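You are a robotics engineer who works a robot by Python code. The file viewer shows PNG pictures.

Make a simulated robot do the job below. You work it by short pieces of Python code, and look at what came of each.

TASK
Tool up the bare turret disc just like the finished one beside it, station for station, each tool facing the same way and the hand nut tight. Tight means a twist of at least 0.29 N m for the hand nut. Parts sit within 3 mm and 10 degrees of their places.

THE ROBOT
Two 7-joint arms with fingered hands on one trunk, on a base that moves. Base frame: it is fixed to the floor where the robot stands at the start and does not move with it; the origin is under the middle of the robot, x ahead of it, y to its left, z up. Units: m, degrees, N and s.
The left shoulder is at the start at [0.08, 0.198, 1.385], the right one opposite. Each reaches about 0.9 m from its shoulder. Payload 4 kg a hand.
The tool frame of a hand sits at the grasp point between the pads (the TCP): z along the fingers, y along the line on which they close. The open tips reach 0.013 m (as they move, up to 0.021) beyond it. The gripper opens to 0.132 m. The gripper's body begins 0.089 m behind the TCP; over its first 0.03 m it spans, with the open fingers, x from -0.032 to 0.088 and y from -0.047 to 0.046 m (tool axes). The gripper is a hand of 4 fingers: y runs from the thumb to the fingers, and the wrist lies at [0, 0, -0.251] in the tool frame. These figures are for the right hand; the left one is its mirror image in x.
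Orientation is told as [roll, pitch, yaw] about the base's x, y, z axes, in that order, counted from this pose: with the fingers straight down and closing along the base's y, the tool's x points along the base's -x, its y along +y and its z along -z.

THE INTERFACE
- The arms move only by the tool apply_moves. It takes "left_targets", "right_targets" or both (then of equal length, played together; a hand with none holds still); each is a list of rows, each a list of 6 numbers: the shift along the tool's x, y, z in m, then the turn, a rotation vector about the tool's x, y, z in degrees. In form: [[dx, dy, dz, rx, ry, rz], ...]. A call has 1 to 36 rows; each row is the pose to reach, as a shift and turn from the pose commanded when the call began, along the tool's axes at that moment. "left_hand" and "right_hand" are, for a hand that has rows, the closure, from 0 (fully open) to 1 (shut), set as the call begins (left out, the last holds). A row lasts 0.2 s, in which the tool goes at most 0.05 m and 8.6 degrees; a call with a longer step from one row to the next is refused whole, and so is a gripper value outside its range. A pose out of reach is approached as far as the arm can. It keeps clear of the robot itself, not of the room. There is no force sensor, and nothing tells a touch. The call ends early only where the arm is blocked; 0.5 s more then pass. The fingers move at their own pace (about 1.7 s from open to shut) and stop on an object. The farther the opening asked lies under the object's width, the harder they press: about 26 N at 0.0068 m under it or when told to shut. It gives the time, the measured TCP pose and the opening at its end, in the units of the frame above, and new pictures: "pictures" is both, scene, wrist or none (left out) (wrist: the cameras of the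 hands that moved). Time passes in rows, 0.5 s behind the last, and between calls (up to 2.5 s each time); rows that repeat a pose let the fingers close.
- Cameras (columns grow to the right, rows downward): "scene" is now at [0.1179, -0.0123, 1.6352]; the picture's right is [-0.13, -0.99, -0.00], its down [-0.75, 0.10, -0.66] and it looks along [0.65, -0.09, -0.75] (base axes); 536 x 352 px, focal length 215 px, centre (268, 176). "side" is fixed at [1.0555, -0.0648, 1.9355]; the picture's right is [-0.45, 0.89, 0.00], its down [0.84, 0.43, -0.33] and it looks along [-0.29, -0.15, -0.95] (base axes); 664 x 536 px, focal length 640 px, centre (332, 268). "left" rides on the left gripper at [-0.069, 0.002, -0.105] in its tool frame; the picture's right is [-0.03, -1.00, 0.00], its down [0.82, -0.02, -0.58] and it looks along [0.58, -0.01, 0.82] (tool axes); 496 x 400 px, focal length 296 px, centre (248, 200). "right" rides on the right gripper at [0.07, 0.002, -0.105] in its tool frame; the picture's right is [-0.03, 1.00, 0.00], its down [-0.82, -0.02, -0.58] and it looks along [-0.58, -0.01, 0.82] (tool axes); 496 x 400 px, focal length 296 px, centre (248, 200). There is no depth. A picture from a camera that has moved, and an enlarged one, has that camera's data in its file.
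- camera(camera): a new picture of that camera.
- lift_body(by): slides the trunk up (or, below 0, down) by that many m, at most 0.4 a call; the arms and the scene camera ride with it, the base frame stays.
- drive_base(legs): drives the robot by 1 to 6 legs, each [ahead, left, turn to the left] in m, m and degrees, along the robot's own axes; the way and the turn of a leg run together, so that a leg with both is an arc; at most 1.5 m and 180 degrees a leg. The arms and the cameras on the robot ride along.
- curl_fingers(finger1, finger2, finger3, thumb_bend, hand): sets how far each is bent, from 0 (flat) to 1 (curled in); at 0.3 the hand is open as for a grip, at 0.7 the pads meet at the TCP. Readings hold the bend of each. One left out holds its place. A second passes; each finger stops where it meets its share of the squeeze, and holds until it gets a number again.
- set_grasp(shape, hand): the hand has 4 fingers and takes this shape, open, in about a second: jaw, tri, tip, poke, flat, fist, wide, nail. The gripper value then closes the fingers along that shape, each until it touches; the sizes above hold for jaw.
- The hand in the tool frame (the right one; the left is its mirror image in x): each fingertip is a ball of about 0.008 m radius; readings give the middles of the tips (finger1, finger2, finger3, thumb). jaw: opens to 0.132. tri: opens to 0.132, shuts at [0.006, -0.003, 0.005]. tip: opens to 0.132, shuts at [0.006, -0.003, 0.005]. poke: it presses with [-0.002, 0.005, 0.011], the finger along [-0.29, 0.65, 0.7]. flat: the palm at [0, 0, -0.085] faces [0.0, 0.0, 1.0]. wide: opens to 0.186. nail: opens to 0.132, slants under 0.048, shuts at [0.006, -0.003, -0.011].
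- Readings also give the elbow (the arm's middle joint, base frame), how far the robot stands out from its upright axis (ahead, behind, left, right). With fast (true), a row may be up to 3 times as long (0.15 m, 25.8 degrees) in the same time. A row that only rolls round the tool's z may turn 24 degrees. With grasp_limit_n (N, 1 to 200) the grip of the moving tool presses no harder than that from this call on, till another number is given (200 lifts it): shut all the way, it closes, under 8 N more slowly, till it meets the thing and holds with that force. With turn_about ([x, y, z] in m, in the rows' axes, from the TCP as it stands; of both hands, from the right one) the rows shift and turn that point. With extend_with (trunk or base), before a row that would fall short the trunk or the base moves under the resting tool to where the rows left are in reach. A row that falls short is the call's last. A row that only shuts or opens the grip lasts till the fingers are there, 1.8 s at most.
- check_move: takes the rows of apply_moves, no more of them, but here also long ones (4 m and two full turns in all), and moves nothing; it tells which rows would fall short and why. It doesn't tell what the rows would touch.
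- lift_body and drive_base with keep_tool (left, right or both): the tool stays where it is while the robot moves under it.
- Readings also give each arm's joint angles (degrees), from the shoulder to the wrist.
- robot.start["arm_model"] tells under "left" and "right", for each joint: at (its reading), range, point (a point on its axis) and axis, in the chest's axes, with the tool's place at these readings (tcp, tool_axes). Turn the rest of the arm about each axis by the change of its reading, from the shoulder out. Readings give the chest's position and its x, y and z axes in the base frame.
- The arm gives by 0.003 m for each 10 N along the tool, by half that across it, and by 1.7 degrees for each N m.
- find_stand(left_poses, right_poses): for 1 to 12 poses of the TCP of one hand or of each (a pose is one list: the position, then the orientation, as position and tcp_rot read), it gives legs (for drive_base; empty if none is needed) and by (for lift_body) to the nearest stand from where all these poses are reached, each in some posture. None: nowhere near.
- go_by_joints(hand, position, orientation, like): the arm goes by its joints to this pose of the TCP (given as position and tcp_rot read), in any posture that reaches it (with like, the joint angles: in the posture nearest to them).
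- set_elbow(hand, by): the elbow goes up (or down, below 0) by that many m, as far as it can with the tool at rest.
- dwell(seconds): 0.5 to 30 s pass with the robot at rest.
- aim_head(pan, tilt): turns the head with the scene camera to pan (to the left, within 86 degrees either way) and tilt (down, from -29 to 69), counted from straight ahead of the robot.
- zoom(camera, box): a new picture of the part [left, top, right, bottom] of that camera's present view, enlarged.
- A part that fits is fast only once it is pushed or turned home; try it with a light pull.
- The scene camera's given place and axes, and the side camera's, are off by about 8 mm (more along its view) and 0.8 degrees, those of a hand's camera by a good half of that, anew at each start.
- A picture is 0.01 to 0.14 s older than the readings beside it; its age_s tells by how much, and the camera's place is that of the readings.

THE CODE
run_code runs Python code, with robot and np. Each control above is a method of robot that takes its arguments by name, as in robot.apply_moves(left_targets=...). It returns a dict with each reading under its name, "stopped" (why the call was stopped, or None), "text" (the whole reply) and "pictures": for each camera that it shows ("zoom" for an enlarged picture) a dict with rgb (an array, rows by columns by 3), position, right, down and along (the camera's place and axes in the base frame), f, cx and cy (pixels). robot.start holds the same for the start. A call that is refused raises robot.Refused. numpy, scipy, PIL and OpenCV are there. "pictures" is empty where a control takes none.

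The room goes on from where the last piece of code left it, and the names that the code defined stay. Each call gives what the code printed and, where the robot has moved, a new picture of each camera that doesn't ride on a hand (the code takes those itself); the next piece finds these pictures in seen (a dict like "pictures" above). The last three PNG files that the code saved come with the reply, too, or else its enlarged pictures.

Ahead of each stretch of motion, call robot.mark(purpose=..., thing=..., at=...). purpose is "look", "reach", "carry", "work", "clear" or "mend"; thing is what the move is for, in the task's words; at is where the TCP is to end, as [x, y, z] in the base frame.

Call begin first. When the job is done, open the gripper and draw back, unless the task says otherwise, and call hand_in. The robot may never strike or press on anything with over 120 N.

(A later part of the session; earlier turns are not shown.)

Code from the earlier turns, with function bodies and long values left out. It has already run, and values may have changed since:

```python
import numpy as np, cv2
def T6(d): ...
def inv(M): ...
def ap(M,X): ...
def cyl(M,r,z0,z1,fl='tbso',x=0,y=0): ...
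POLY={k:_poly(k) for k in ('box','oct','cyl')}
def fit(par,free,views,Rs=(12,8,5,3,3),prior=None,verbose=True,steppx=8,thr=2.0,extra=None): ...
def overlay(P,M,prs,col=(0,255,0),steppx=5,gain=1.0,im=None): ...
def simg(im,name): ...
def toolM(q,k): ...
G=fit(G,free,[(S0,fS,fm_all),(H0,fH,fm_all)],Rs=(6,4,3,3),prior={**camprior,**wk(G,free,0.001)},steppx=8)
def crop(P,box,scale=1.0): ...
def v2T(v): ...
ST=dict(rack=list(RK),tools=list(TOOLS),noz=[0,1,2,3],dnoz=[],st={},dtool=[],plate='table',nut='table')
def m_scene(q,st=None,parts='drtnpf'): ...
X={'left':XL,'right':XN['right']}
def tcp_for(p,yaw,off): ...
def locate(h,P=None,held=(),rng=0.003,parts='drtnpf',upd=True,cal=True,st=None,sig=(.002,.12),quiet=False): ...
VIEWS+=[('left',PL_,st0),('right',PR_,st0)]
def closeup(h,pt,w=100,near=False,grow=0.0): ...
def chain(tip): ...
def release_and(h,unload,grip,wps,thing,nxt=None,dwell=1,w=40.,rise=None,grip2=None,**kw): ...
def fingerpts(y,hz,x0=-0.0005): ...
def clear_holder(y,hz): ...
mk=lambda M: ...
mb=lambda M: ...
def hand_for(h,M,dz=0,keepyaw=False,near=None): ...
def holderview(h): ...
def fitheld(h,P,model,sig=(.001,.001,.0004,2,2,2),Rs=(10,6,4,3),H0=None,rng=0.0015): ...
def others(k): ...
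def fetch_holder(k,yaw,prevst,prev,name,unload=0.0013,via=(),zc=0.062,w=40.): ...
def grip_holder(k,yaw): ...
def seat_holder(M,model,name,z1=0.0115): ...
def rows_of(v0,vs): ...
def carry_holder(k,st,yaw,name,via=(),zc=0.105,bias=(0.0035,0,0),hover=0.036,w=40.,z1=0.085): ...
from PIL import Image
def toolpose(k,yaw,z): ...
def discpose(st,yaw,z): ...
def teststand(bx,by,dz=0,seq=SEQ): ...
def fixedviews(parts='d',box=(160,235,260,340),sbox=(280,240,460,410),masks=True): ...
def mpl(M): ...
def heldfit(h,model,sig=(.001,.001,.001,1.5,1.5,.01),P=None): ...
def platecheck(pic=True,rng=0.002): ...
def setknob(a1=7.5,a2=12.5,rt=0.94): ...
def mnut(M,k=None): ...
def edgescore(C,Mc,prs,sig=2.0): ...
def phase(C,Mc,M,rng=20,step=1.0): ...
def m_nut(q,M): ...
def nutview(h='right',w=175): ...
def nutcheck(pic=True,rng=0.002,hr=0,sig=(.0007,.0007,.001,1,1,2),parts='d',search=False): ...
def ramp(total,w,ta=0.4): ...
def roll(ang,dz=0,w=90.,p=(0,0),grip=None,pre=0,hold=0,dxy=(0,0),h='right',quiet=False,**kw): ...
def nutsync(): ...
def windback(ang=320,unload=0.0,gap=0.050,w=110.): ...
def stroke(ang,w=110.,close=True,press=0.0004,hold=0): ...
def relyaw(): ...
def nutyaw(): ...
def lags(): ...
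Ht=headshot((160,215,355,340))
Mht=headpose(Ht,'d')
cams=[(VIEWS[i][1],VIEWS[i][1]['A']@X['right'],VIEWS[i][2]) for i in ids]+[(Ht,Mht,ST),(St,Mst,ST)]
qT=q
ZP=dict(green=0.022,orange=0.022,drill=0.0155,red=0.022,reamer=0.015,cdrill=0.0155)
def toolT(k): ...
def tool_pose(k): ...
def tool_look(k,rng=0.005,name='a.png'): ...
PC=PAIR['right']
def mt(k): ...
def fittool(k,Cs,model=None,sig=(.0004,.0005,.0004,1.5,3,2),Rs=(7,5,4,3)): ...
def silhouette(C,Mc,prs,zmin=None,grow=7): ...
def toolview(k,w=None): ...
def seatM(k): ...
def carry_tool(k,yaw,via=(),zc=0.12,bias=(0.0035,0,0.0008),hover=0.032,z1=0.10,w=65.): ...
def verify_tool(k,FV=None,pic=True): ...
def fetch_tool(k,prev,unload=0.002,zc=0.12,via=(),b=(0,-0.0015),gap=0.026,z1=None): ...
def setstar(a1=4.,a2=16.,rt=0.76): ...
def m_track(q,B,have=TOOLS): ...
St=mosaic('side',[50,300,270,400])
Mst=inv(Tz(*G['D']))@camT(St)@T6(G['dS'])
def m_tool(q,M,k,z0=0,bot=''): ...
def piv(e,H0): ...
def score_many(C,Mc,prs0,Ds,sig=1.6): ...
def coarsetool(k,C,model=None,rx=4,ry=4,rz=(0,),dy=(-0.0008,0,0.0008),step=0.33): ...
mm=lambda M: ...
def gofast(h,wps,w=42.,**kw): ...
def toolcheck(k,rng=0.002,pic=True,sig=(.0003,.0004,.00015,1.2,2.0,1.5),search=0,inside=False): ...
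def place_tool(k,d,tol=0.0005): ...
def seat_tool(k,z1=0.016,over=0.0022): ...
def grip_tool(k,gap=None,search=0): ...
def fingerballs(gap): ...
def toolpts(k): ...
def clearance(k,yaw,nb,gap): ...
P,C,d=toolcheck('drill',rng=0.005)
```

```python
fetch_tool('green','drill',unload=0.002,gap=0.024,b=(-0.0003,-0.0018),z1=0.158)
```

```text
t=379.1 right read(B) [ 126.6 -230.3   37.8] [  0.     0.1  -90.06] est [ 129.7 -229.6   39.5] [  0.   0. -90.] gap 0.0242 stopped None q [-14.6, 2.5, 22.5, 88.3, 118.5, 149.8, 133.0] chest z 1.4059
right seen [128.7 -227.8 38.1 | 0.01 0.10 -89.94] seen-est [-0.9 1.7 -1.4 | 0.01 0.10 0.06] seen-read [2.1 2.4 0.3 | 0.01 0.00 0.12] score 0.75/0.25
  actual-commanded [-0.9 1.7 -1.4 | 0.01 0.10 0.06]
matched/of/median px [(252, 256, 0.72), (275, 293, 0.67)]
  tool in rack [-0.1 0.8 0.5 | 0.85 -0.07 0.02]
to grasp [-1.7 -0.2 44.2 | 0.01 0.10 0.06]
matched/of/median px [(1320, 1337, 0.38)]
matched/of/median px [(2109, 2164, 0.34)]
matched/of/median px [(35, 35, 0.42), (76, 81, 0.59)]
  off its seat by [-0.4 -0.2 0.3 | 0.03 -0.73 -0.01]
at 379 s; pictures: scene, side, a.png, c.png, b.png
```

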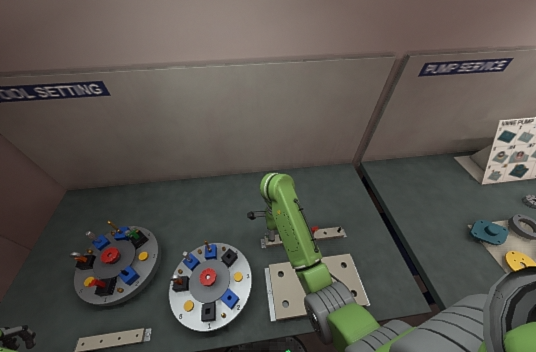

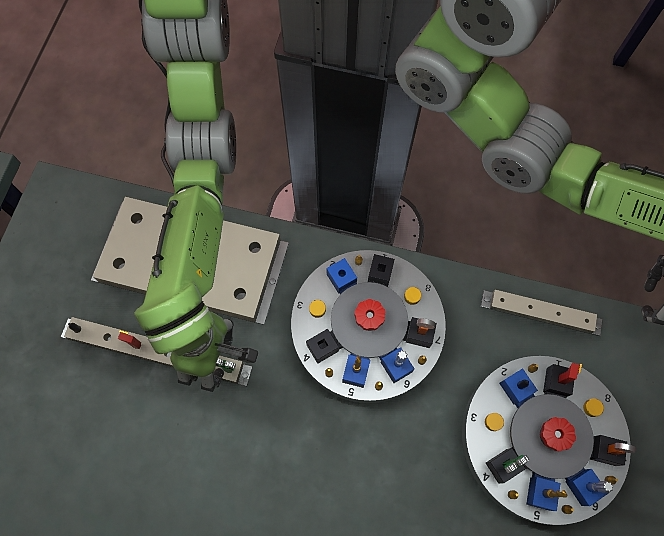

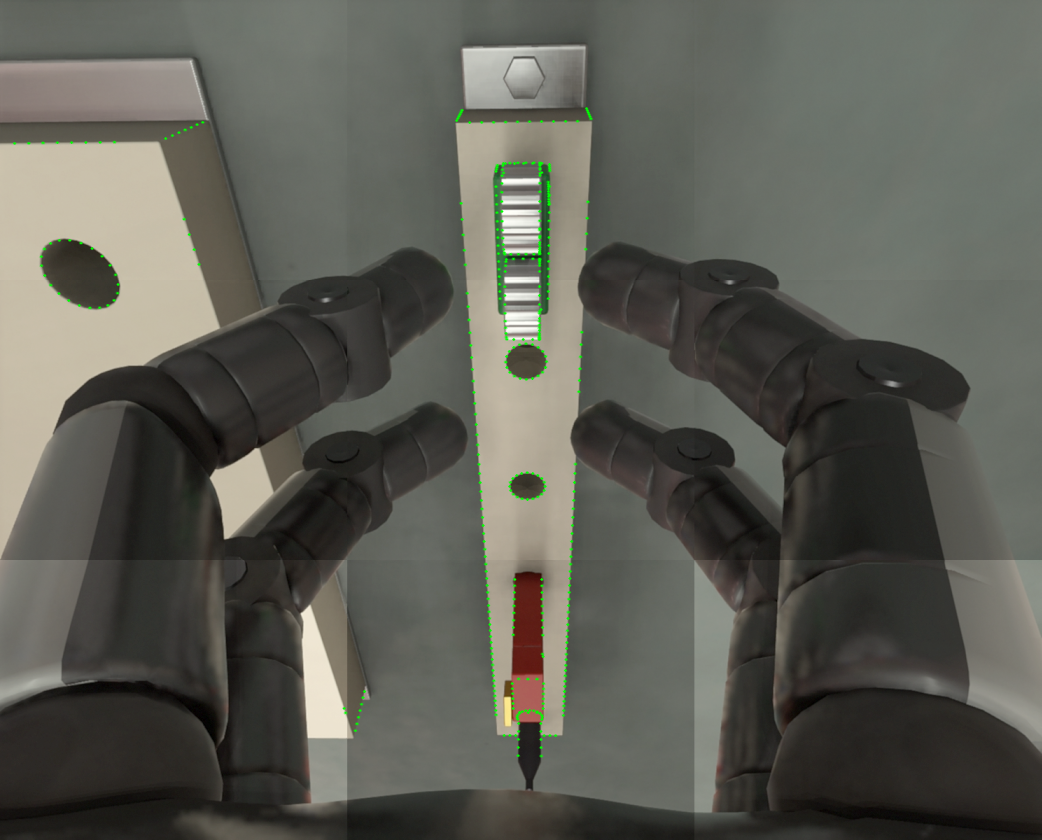

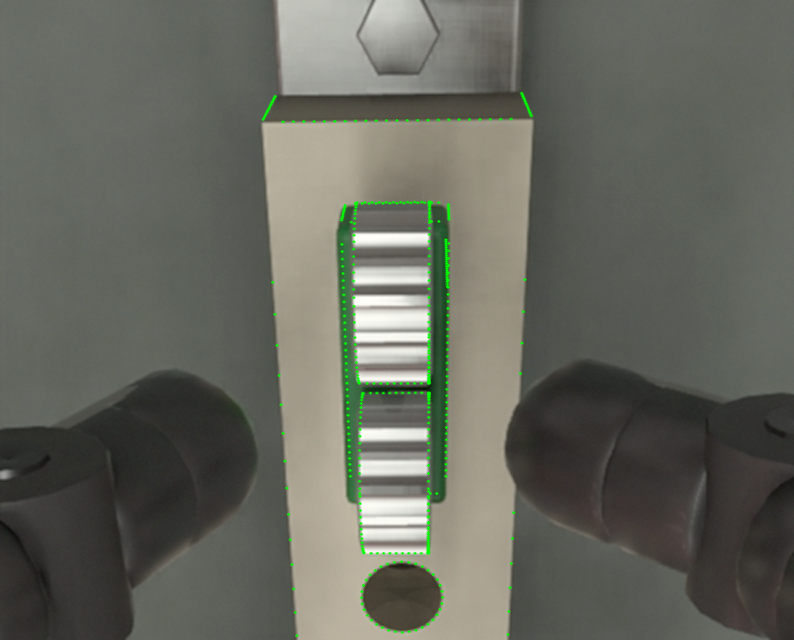

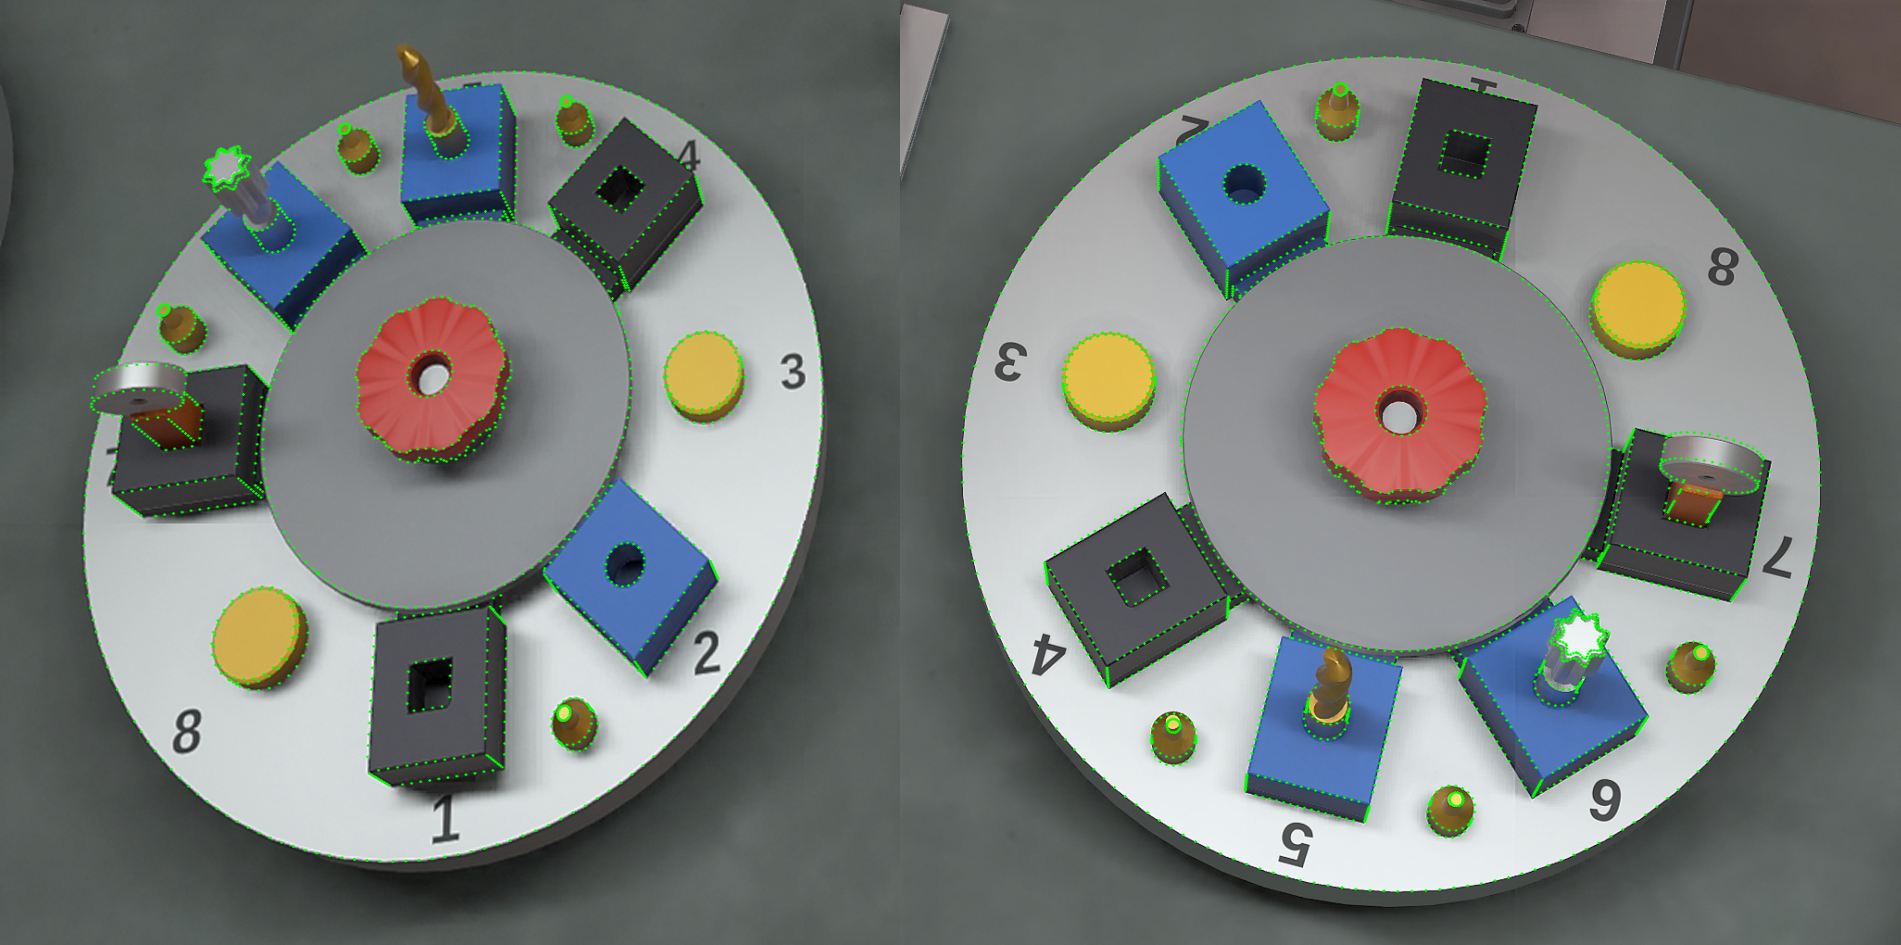

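```python
P=VIEWS[-1][1];Mc=P['A']@X['right'];G['d_green']=np.zeros(6)
Cg=closeup('right',ap(inv(P['A'])@toolM(G,'green'),np.array([0,0,0.035])),w=150)
g0=G['green'].copy();g0[2]=0.0061
vs=[(Cg,lambda q:Mc,lambda q:m_scene(q,ST,'t')),(Ht,lambda q:Mht@T6(qT['c4']),lambda q:m_scene(q,dict(ST,tools=['green']),'t')),(St,lambda q:Mst,lambda q:m_scene(q,dict(ST,tools=['green']),'t')),(cams[0][0],lambda q:cams[0][1]@T6(qT['c0']),lambda q:m_scene(q,dict(ST,tools=['green']),'t'))]
q=fit(dict(G,green=g0),['green'],vs,Rs=(4,3,3),steppx=4,prior={'green':(g0,.0005)});G['green']=q['green']
simg(overlay(crop(Cg,[0,0,496,400],1.6),Mc,m_scene(G,ST,'t'),gain=1.3,steppx=7),'c.png')
grip_tool('green')
```

```text
matched/of/median px [(496, 507, 0.61), (355, 379, 0.37), (645, 728, 0.33), (333, 387, 0.41)]
   green [0.0348 0.0156 0.0059 0.045  0.0101 0.0497 0.0088 0.0037] +- [0.0001 0.     0.     0.0001 0.     0.0001 0.     0.    ]
right seen [130.3 -227.3 -4.9 | 0.10 0.19 -89.88] seen-est [0.4 0.5 1.1 | 0.09 0.09 0.06] seen-read [1.6 2.2 1.1 | -0.00 -0.01 0.09] score 0.75/0.46
to grasp [0.4 0.5 1.1 | 0.09 0.09 0.06]
[[0.0175, 0.0107, 0.0053], [-0.0175, 0.0057, 0.0039], [-0.0171, -0.0042, 0.0041], [0.018, -0.0116, 0.0047]] 0.0056
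right seen [130.0 -228.3 -6.3 | 0.11 0.24 -89.93] seen-est [0.0 -0.6 -0.5 | 0.01 0.05 -0.05] seen-read [1.3 2.4 0.1 | 0.01 0.04 0.04] score 0.76/0.49
  actual-commanded [-0.6 1.6 -0.8 | 0.11 0.24 0.07]
held [18.4 0.0 27.3 | -0.24 -0.11 0.07]
matched/of/median px [(321, 340, 0.45)]
held [17.8 -0.1 27.1 | -0.06 -0.29 0.07] change [-0.5 -0.1 -0.2 | 0.18 -0.18 -0.00]
at 382 s; pictures: scene, side, c.png, a.png, b.png
```

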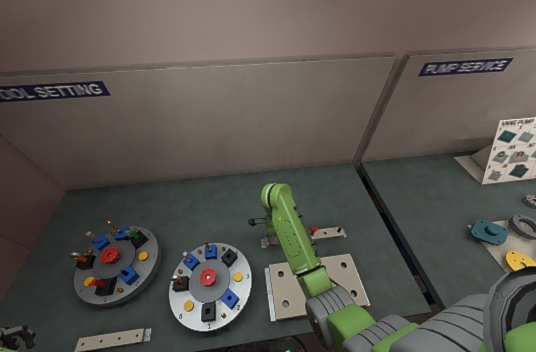

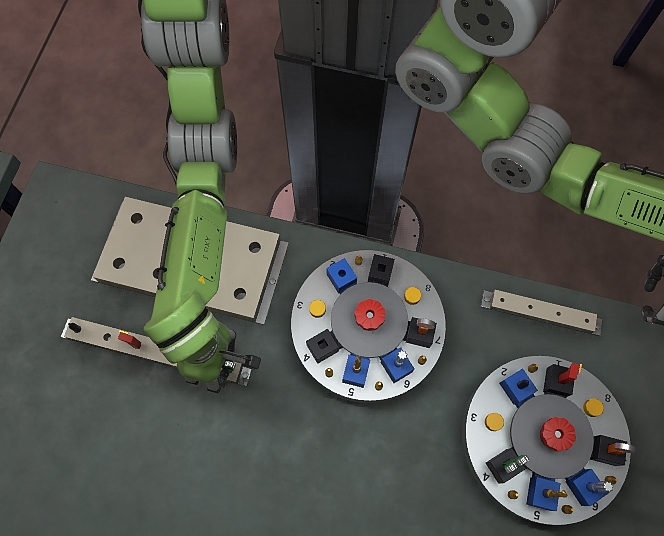

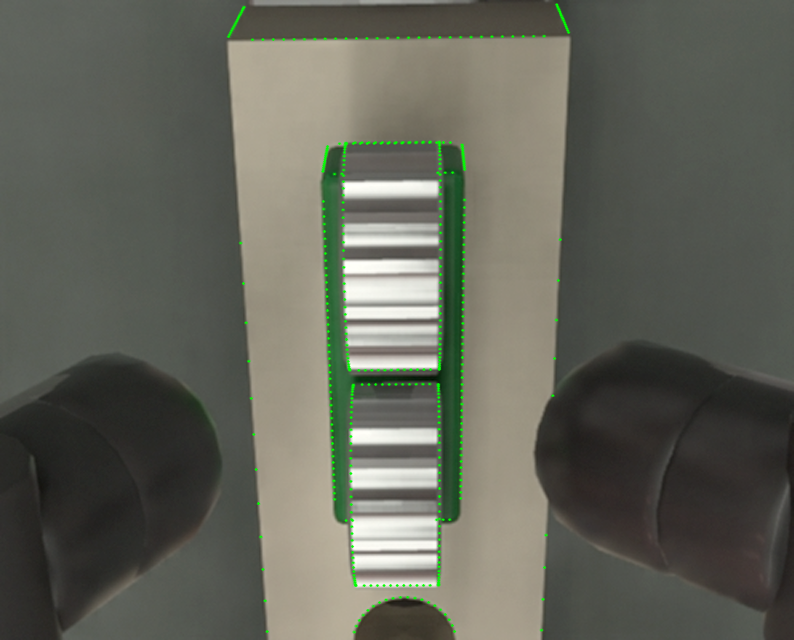

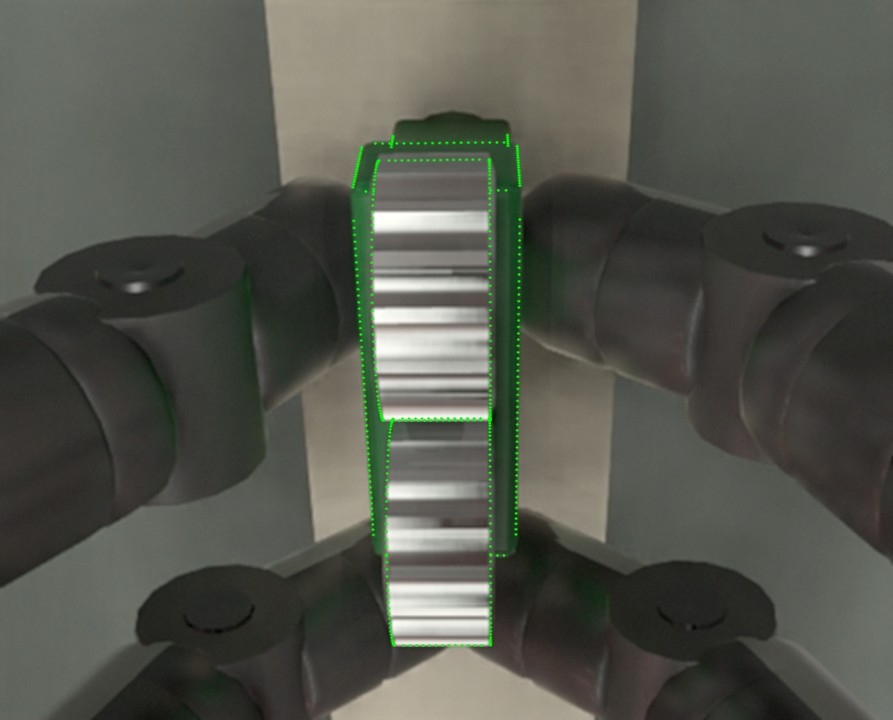

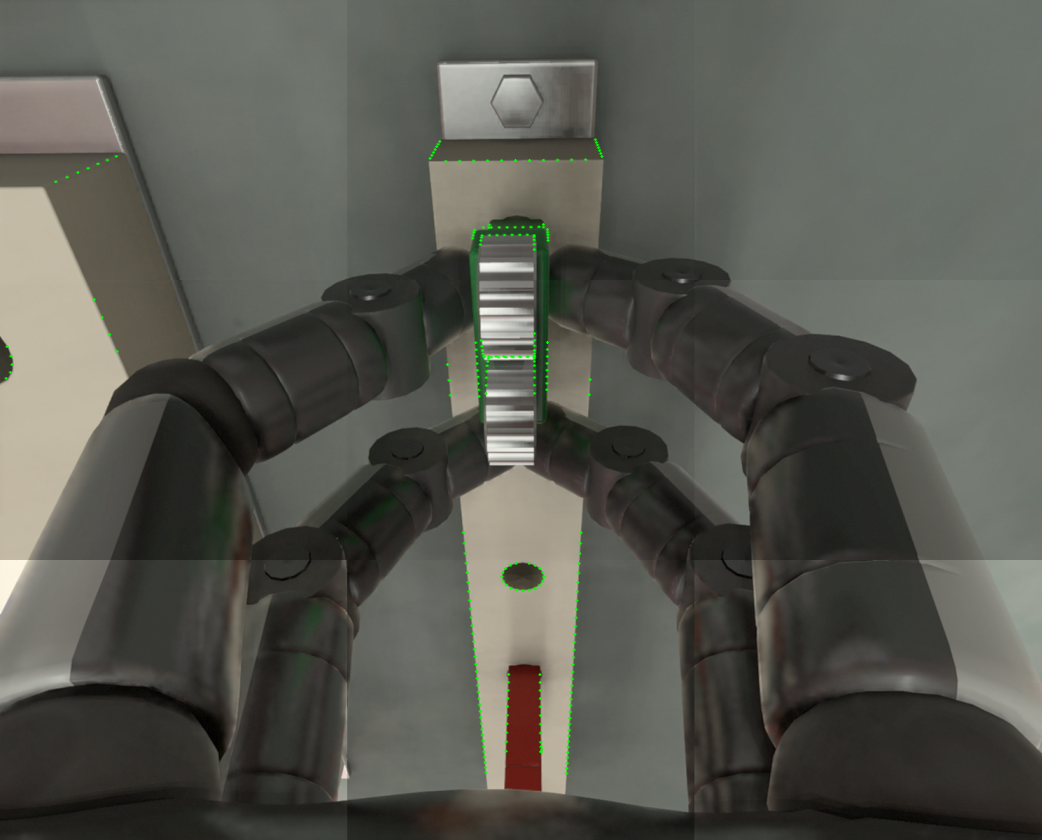

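```python
carry_tool('green',-45,zc=0.106,z1=0.092,bias=(0.0035,-0.0012,0.0015),hover=0.030)
P,C,d=toolcheck('green',rng=0.005)
```

```text
t=385.3 right read(B) [ 74.7 -75.8  89.2] [ -0.28   0.28 -44.76] est [ 78.6 -76.1  90.6] [  0.   0. -45.] gap 0.0059 stopped None q [-36.9, -0.5, 42.2, 74.8, 110.2, 159.0, 102.1] chest z 1.4059
[[0.018, 0.0112, 0.0041], [-0.0175, 0.0057, 0.0039], [-0.0174, -0.0042, 0.0047], [0.0181, -0.0106, 0.0043]]
right seen [76.0 -75.3 89.6 | -0.20 0.23 -44.67] seen-est [-2.6 0.7 -1.1 | -0.20 0.23 0.33] seen-read [1.3 0.4 0.4 | 0.08 -0.05 0.10] score 0.67/0.28
  actual-commanded [-2.6 0.7 -1.1 | -0.20 0.23 0.33]
matched/of/median px [(368, 390, 0.78)]
held [18.2 -0.3 26.9 | 0.53 0.13 -0.60] change [0.2 0.0 -0.2 | 0.59 0.42 -0.67]
  part over its seat: xy at tip -0.00 -0.68  base z 30.7  tilt 0.69 0.49 yaw 0.94
at 385 s; pictures: scene, side, a.png, b.png
```

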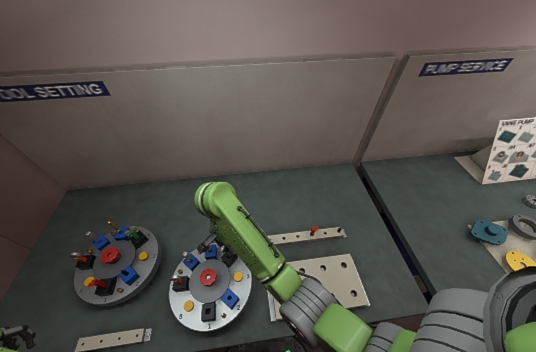

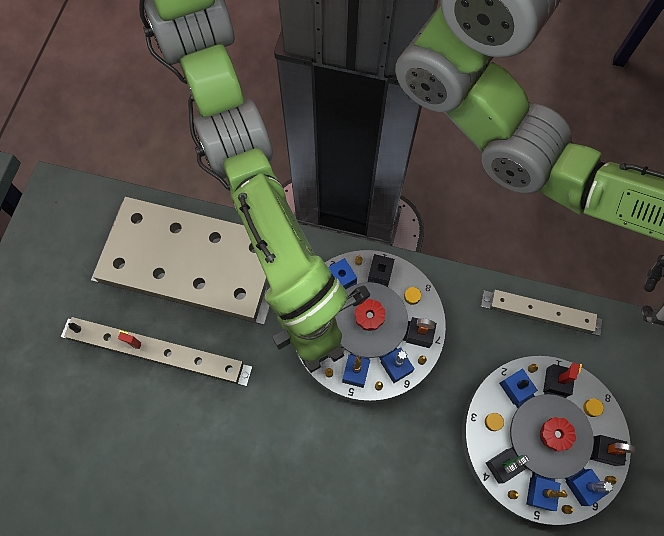

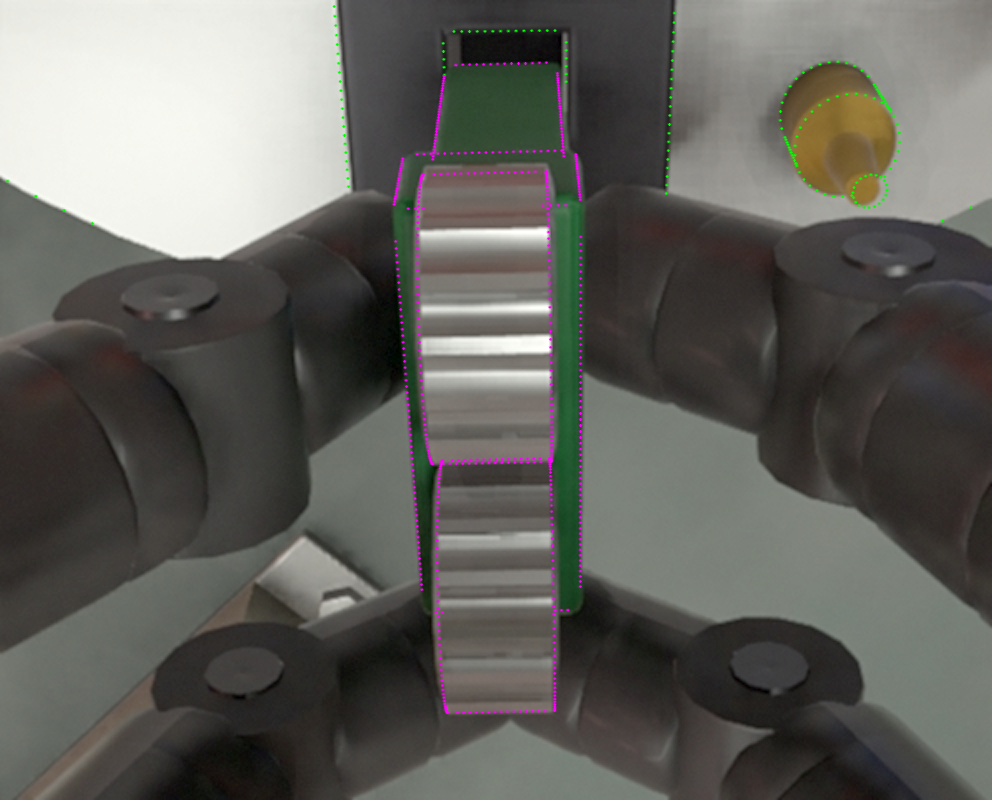

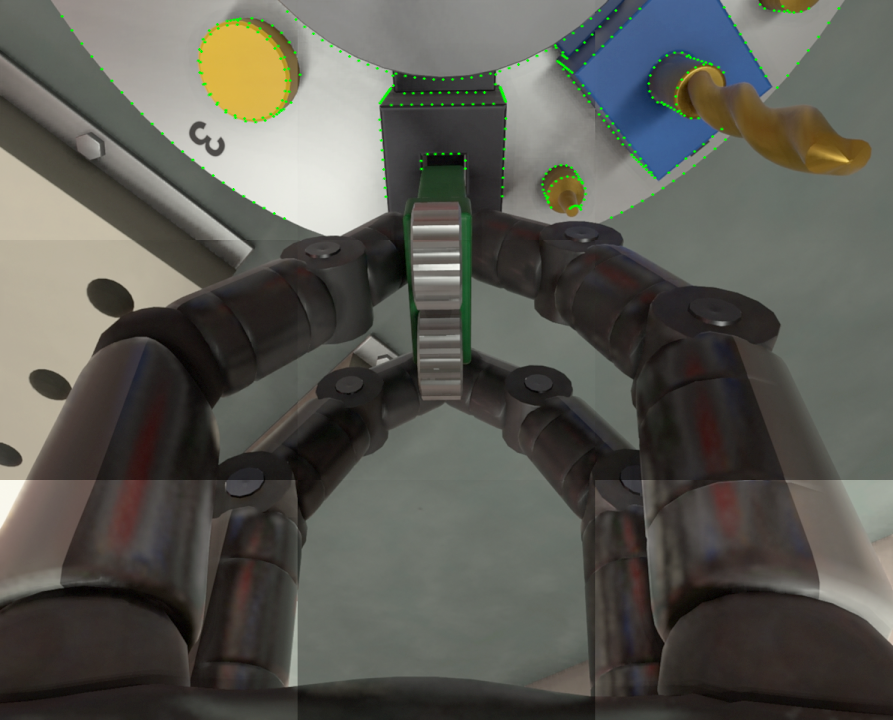

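```python
print(place_tool('green',d,tol=0.0008))
```

```text
right seen [75.6 -74.3 74.5 | -0.21 0.23 -44.74] seen-est [-0.3 0.4 -0.4 | -0.01 0.01 -0.07] seen-read [0.6 1.0 0.1 | 0.07 -0.05 0.03] score 0.68/0.41
  actual-commanded [-3.0 1.1 -1.4 | -0.21 0.23 0.26]
matched/of/median px [(363, 370, 0.84)]
held [18.3 -0.3 26.6 | 0.60 -0.06 -0.56] change [0.2 0.1 -0.2 | 0.07 -0.19 0.04]
  part over its seat: xy at tip -0.33 0.44  base z 15.9  tilt 0.61 0.68 yaw 0.83
right seen [75.7 -74.5 58.6 | -0.19 0.09 -44.74] seen-est [-0.1 0.3 2.2 | 0.02 -0.14 -0.00] seen-read [0.6 1.1 -0.3 | 0.09 -0.05 0.13] score 0.63/0.31
  actual-commanded [-3.2 1.4 0.8 | -0.19 0.09 0.26]
matched/of/median px [(325, 338, 0.7)]
held [18.4 -0.3 26.4 | 0.59 0.02 -0.46] change [0.1 -0.0 -0.3 | -0.01 0.08 0.10]
  part over its seat: xy at tip -0.28 0.31  base z 0.2  tilt 0.52 0.59 yaw 0.73
[[0.018, 0.0112, 0.0041], [-0.0175, 0.0057, 0.0039], [-0.0174, -0.0042, 0.0047], [0.0181, -0.0106, 0.0043]]
True
at 389 s; pictures: scene, side, a.png, b.png
```

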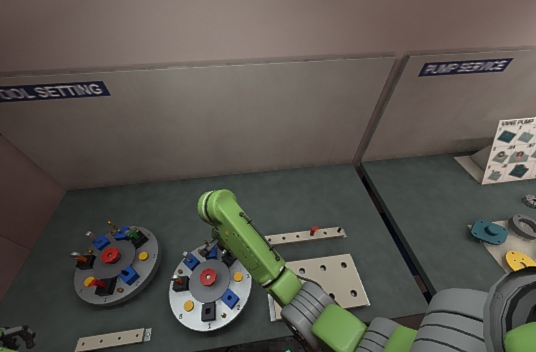

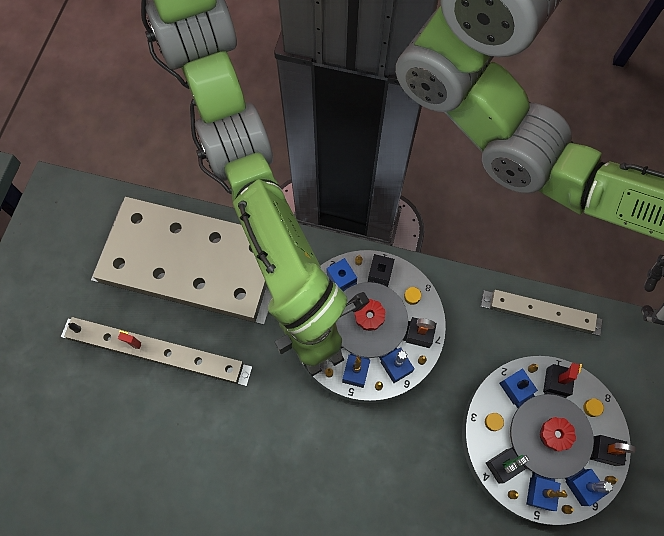

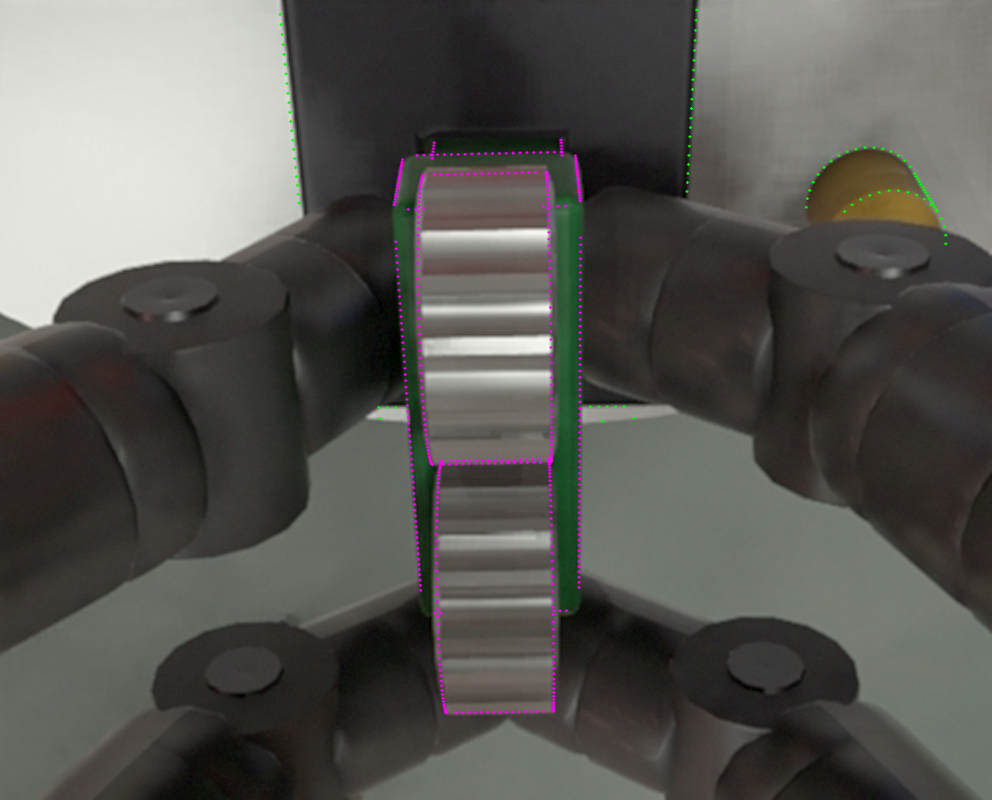

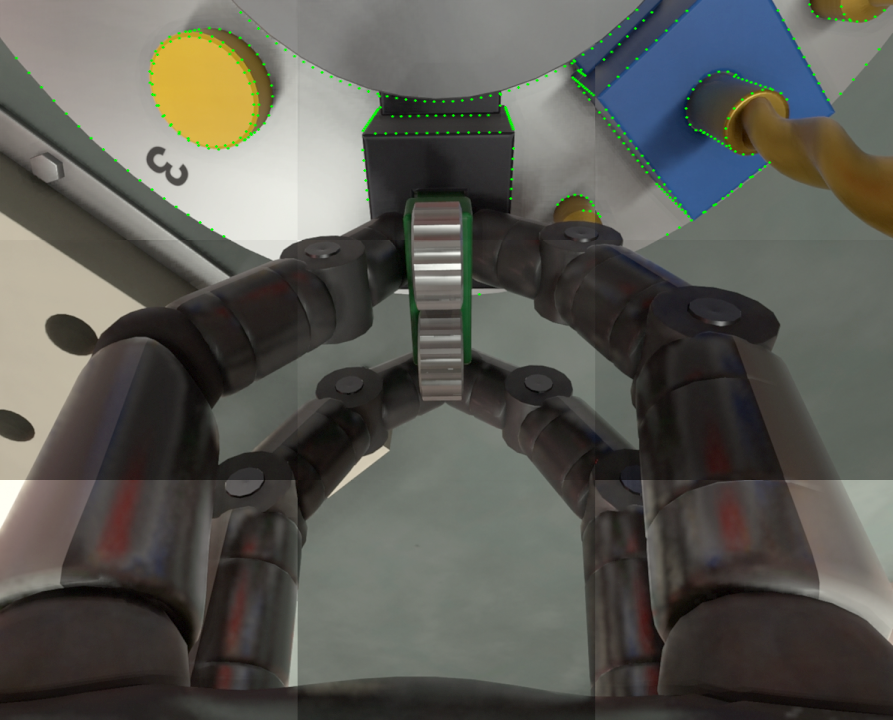

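```python
fetch_tool('cdrill','green',unload=0.002,gap=0.024,b=(0.0005,-0.0015),z1=0.13)
```

```text
t=395.0 right read(B) [ 128.  -469.5   17.7] [ 0.3   0.   90.14] est [ 130.5 -467.7   19.5] [ 0.  0. 90.] gap 0.0246 stopped None q [19.3, -16.8, 70.4, 42.1, 140.6, 117.8, -58.8] chest z 1.4076
right seen [131.1 -466.7 18.3 | 0.15 0.06 90.06] seen-est [0.6 1.0 -1.2 | 0.15 0.06 0.06] seen-read [3.0 2.8 0.6 | -0.15 0.06 -0.08] score 0.77/0.23
  actual-commanded [0.6 1.0 -1.2 | 0.15 0.06 0.06]
matched/of/median px [(54, 54, 0.22), (61, 62, 0.19)]
  tool in rack [0.1 -0.0 0.0 | 0.03 -0.01 0.00]
to grasp [1.2 -0.4 31.3 | 0.15 0.06 0.06]
matched/of/median px [(1388, 1406, 0.46)]
matched/of/median px [(2219, 2288, 0.39)]
matched/of/median px [(181, 183, 0.38), (401, 415, 0.41)]
  off its seat by [-0.3 -0.6 0.1 | -0.44 0.08 0.48]
at 395 s; pictures: scene, side, a.png, c.png, b.png
```

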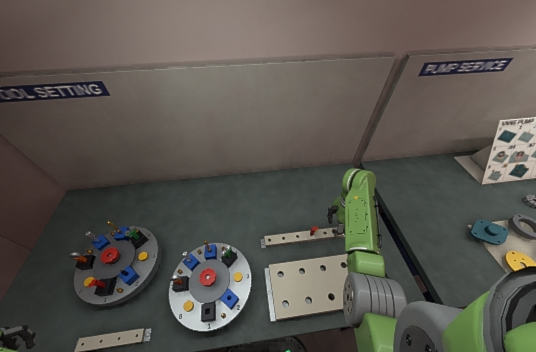

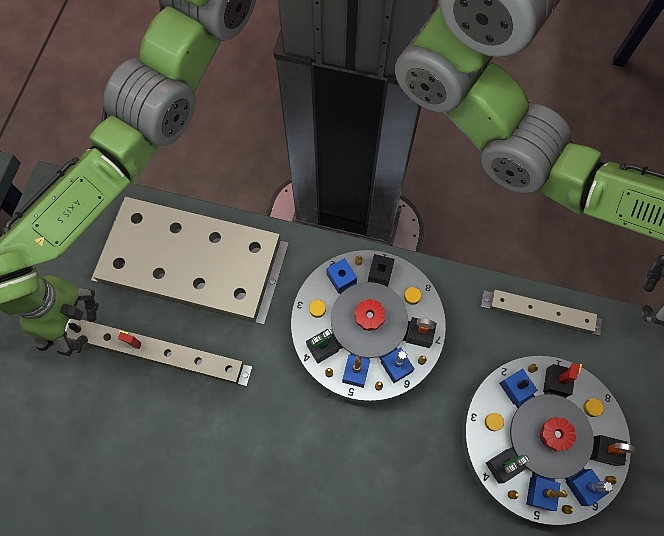

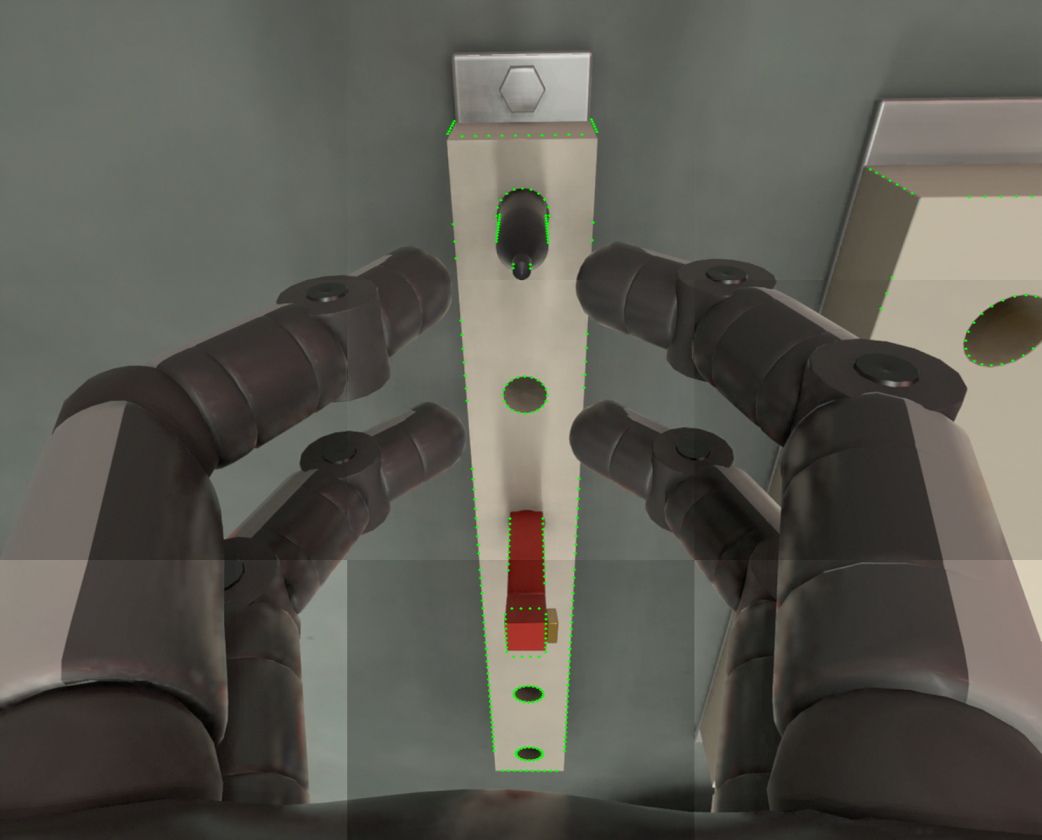

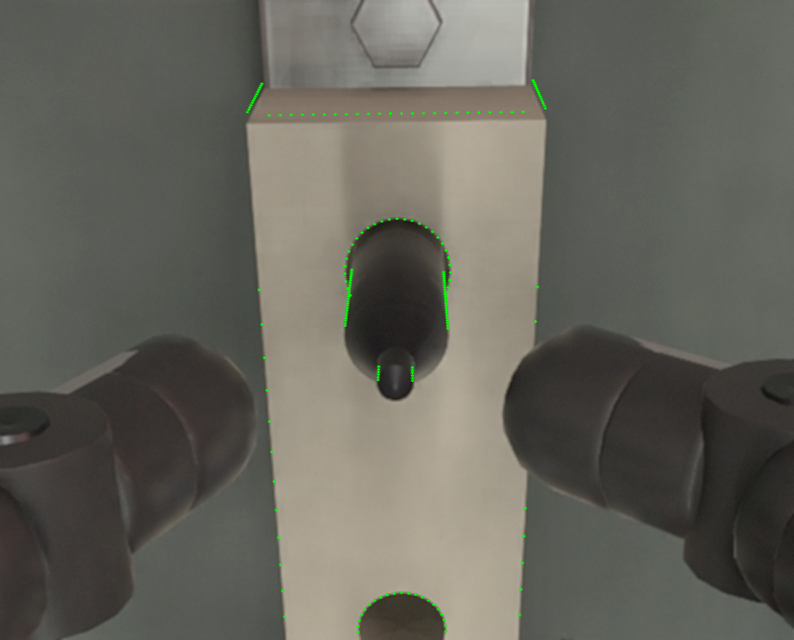

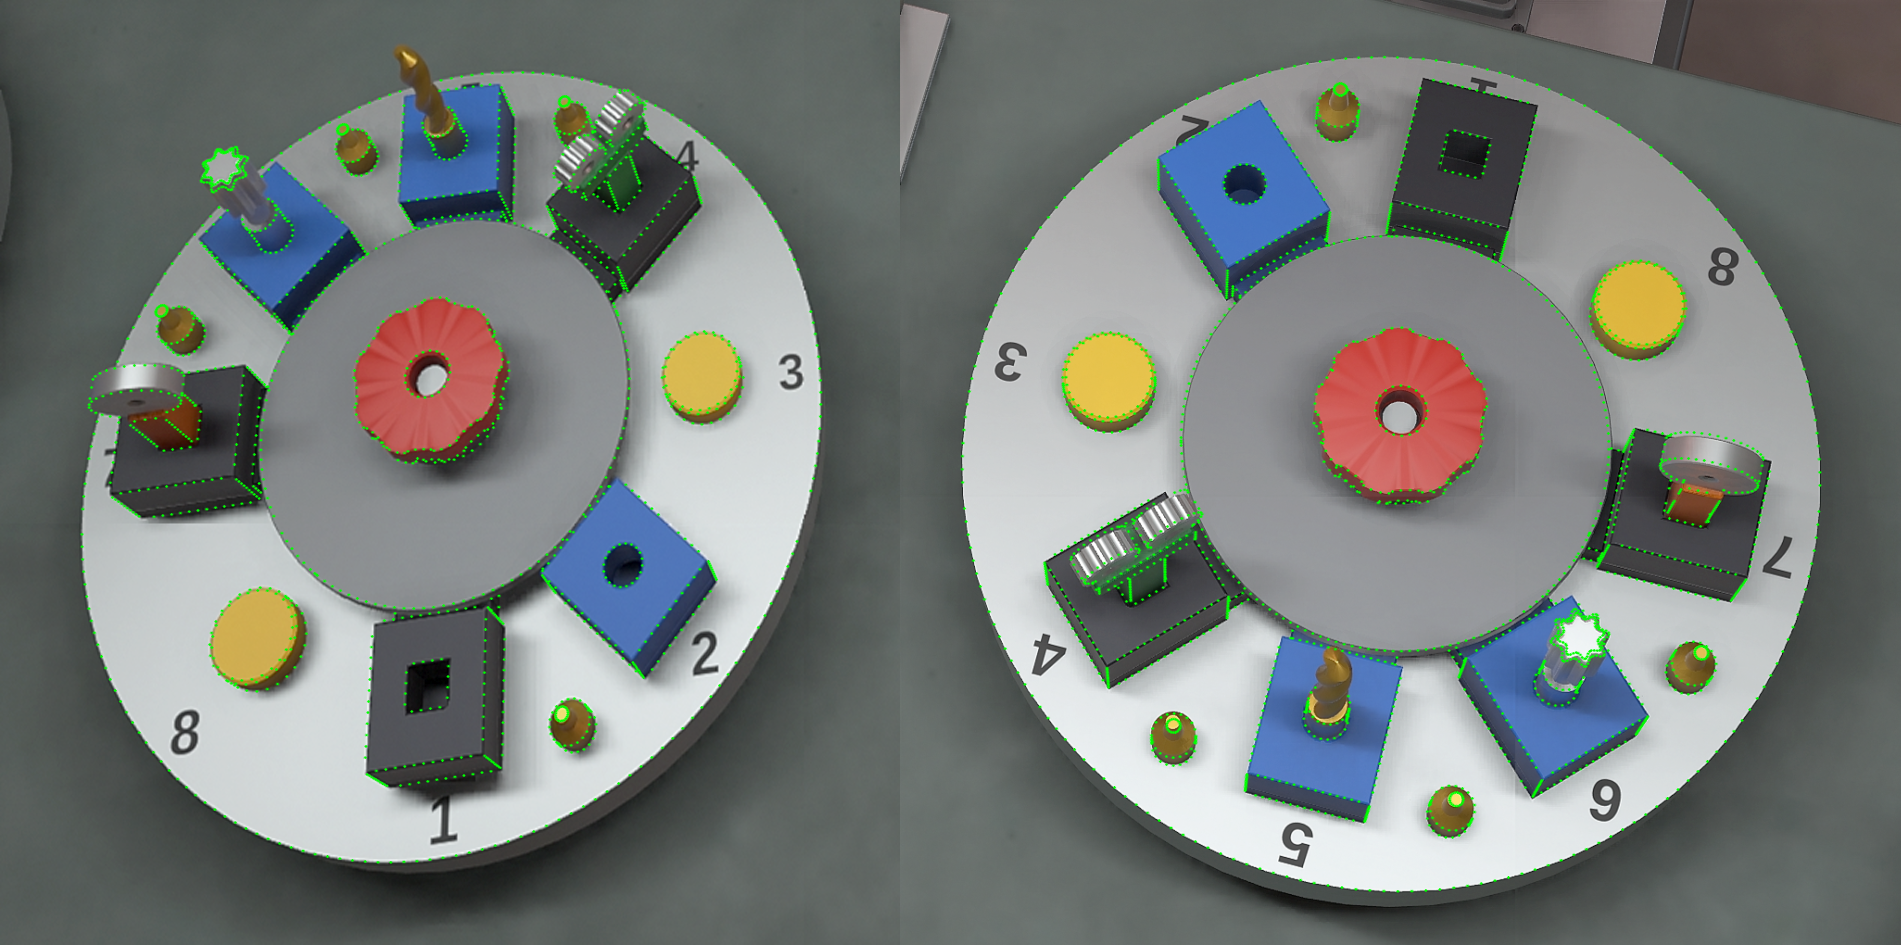

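```python
G['tkb'][2]=-0.2925;G['d_cdrill']=np.zeros(6);G['cd']=np.array([0.026,0.0375,0.0018])
_m_tool2=m_tool
def m_tool(q,M,k,z0=0,bot=''):
    if k=='cdrill':
        a=q['cd'];return [cyl(M,q['tr'],z0,a[0],'so'+bot),cyl(M,0.004,a[0],a[0]+0.004,'o'),cyl(M,a[2],a[1]-0.005,a[1],'tso')]
    return _m_tool2(q,M,k,z0,bot)
P=locate('right',P=VIEWS[-1][1],parts='tr',rng=0.002,quiet=True,cal=False);Mc=P['A']@X['right']
Cg=closeup('right',ap(inv(P['A'])@toolM(G,'cdrill'),np.array([0,0,0.02])),w=100)
q=fit(dict(G),['cd'],[(Cg,lambda q:Mc,lambda q:m_scene(q,ST,'t'))],Rs=(8,5,3),steppx=3,thr=1.2,prior={'cd':(G['cd'],[.0003,.002,.0005])});G['cd']=q['cd']
simg(overlay(crop(Cg,[0,0,496,400],1.6),Mc,m_scene(G,ST,'t'),gain=1.6,steppx=7),'c.png')
grip_tool('cdrill')
```

```text
right seen [131.1 -466.7 18.3 | 0.14 0.06 90.06] seen-est [-0.0 -0.0 0.0 | -0.01 0.00 -0.00] seen-read [3.0 2.8 0.7 | -0.16 0.06 -0.08] score 0.79/0.55
matched/of/median px [(283, 288, 0.49)]
   cd [0.026  0.0366 0.0019] +- [0.0003 0.0001 0.    ]
right seen [129.6 -466.2 -11.2 | 0.22 0.05 90.06] seen-est [-0.3 0.0 1.3 | 0.08 -0.01 0.00] seen-read [2.9 2.4 1.0 | -0.08 0.05 -0.08] score 0.76/0.46
to grasp [-0.3 0.0 1.3 | 0.08 -0.01 0.00]
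[[0.0176, 0.0112, 0.0052], [-0.0174, 0.0052, 0.0043], [-0.0184, -0.0059, 0.0039], [0.0174, -0.0108, 0.0051]] 0.0052
right seen [130.1 -466.2 -12.9 | 0.21 -0.06 90.05] seen-est [0.2 -0.1 -0.6 | -0.01 -0.12 -0.01] seen-read [3.3 0.8 0.1 | -0.09 0.04 -0.09] score 0.70/0.47
  actual-commanded [0.5 1.0 -0.5 | 0.21 -0.06 0.05]
held [18.0 0.2 20.6 | -0.33 -0.10 -179.95]
matched/of/median px [(61, 64, 0.31)]
held [17.7 -0.0 20.6 | -3.99 0.65 179.93] change [0.4 -0.3 0.0 | -0.35 -2.76 -0.07]
at 398 s; pictures: scene, side, c.png, a.png, b.png
```

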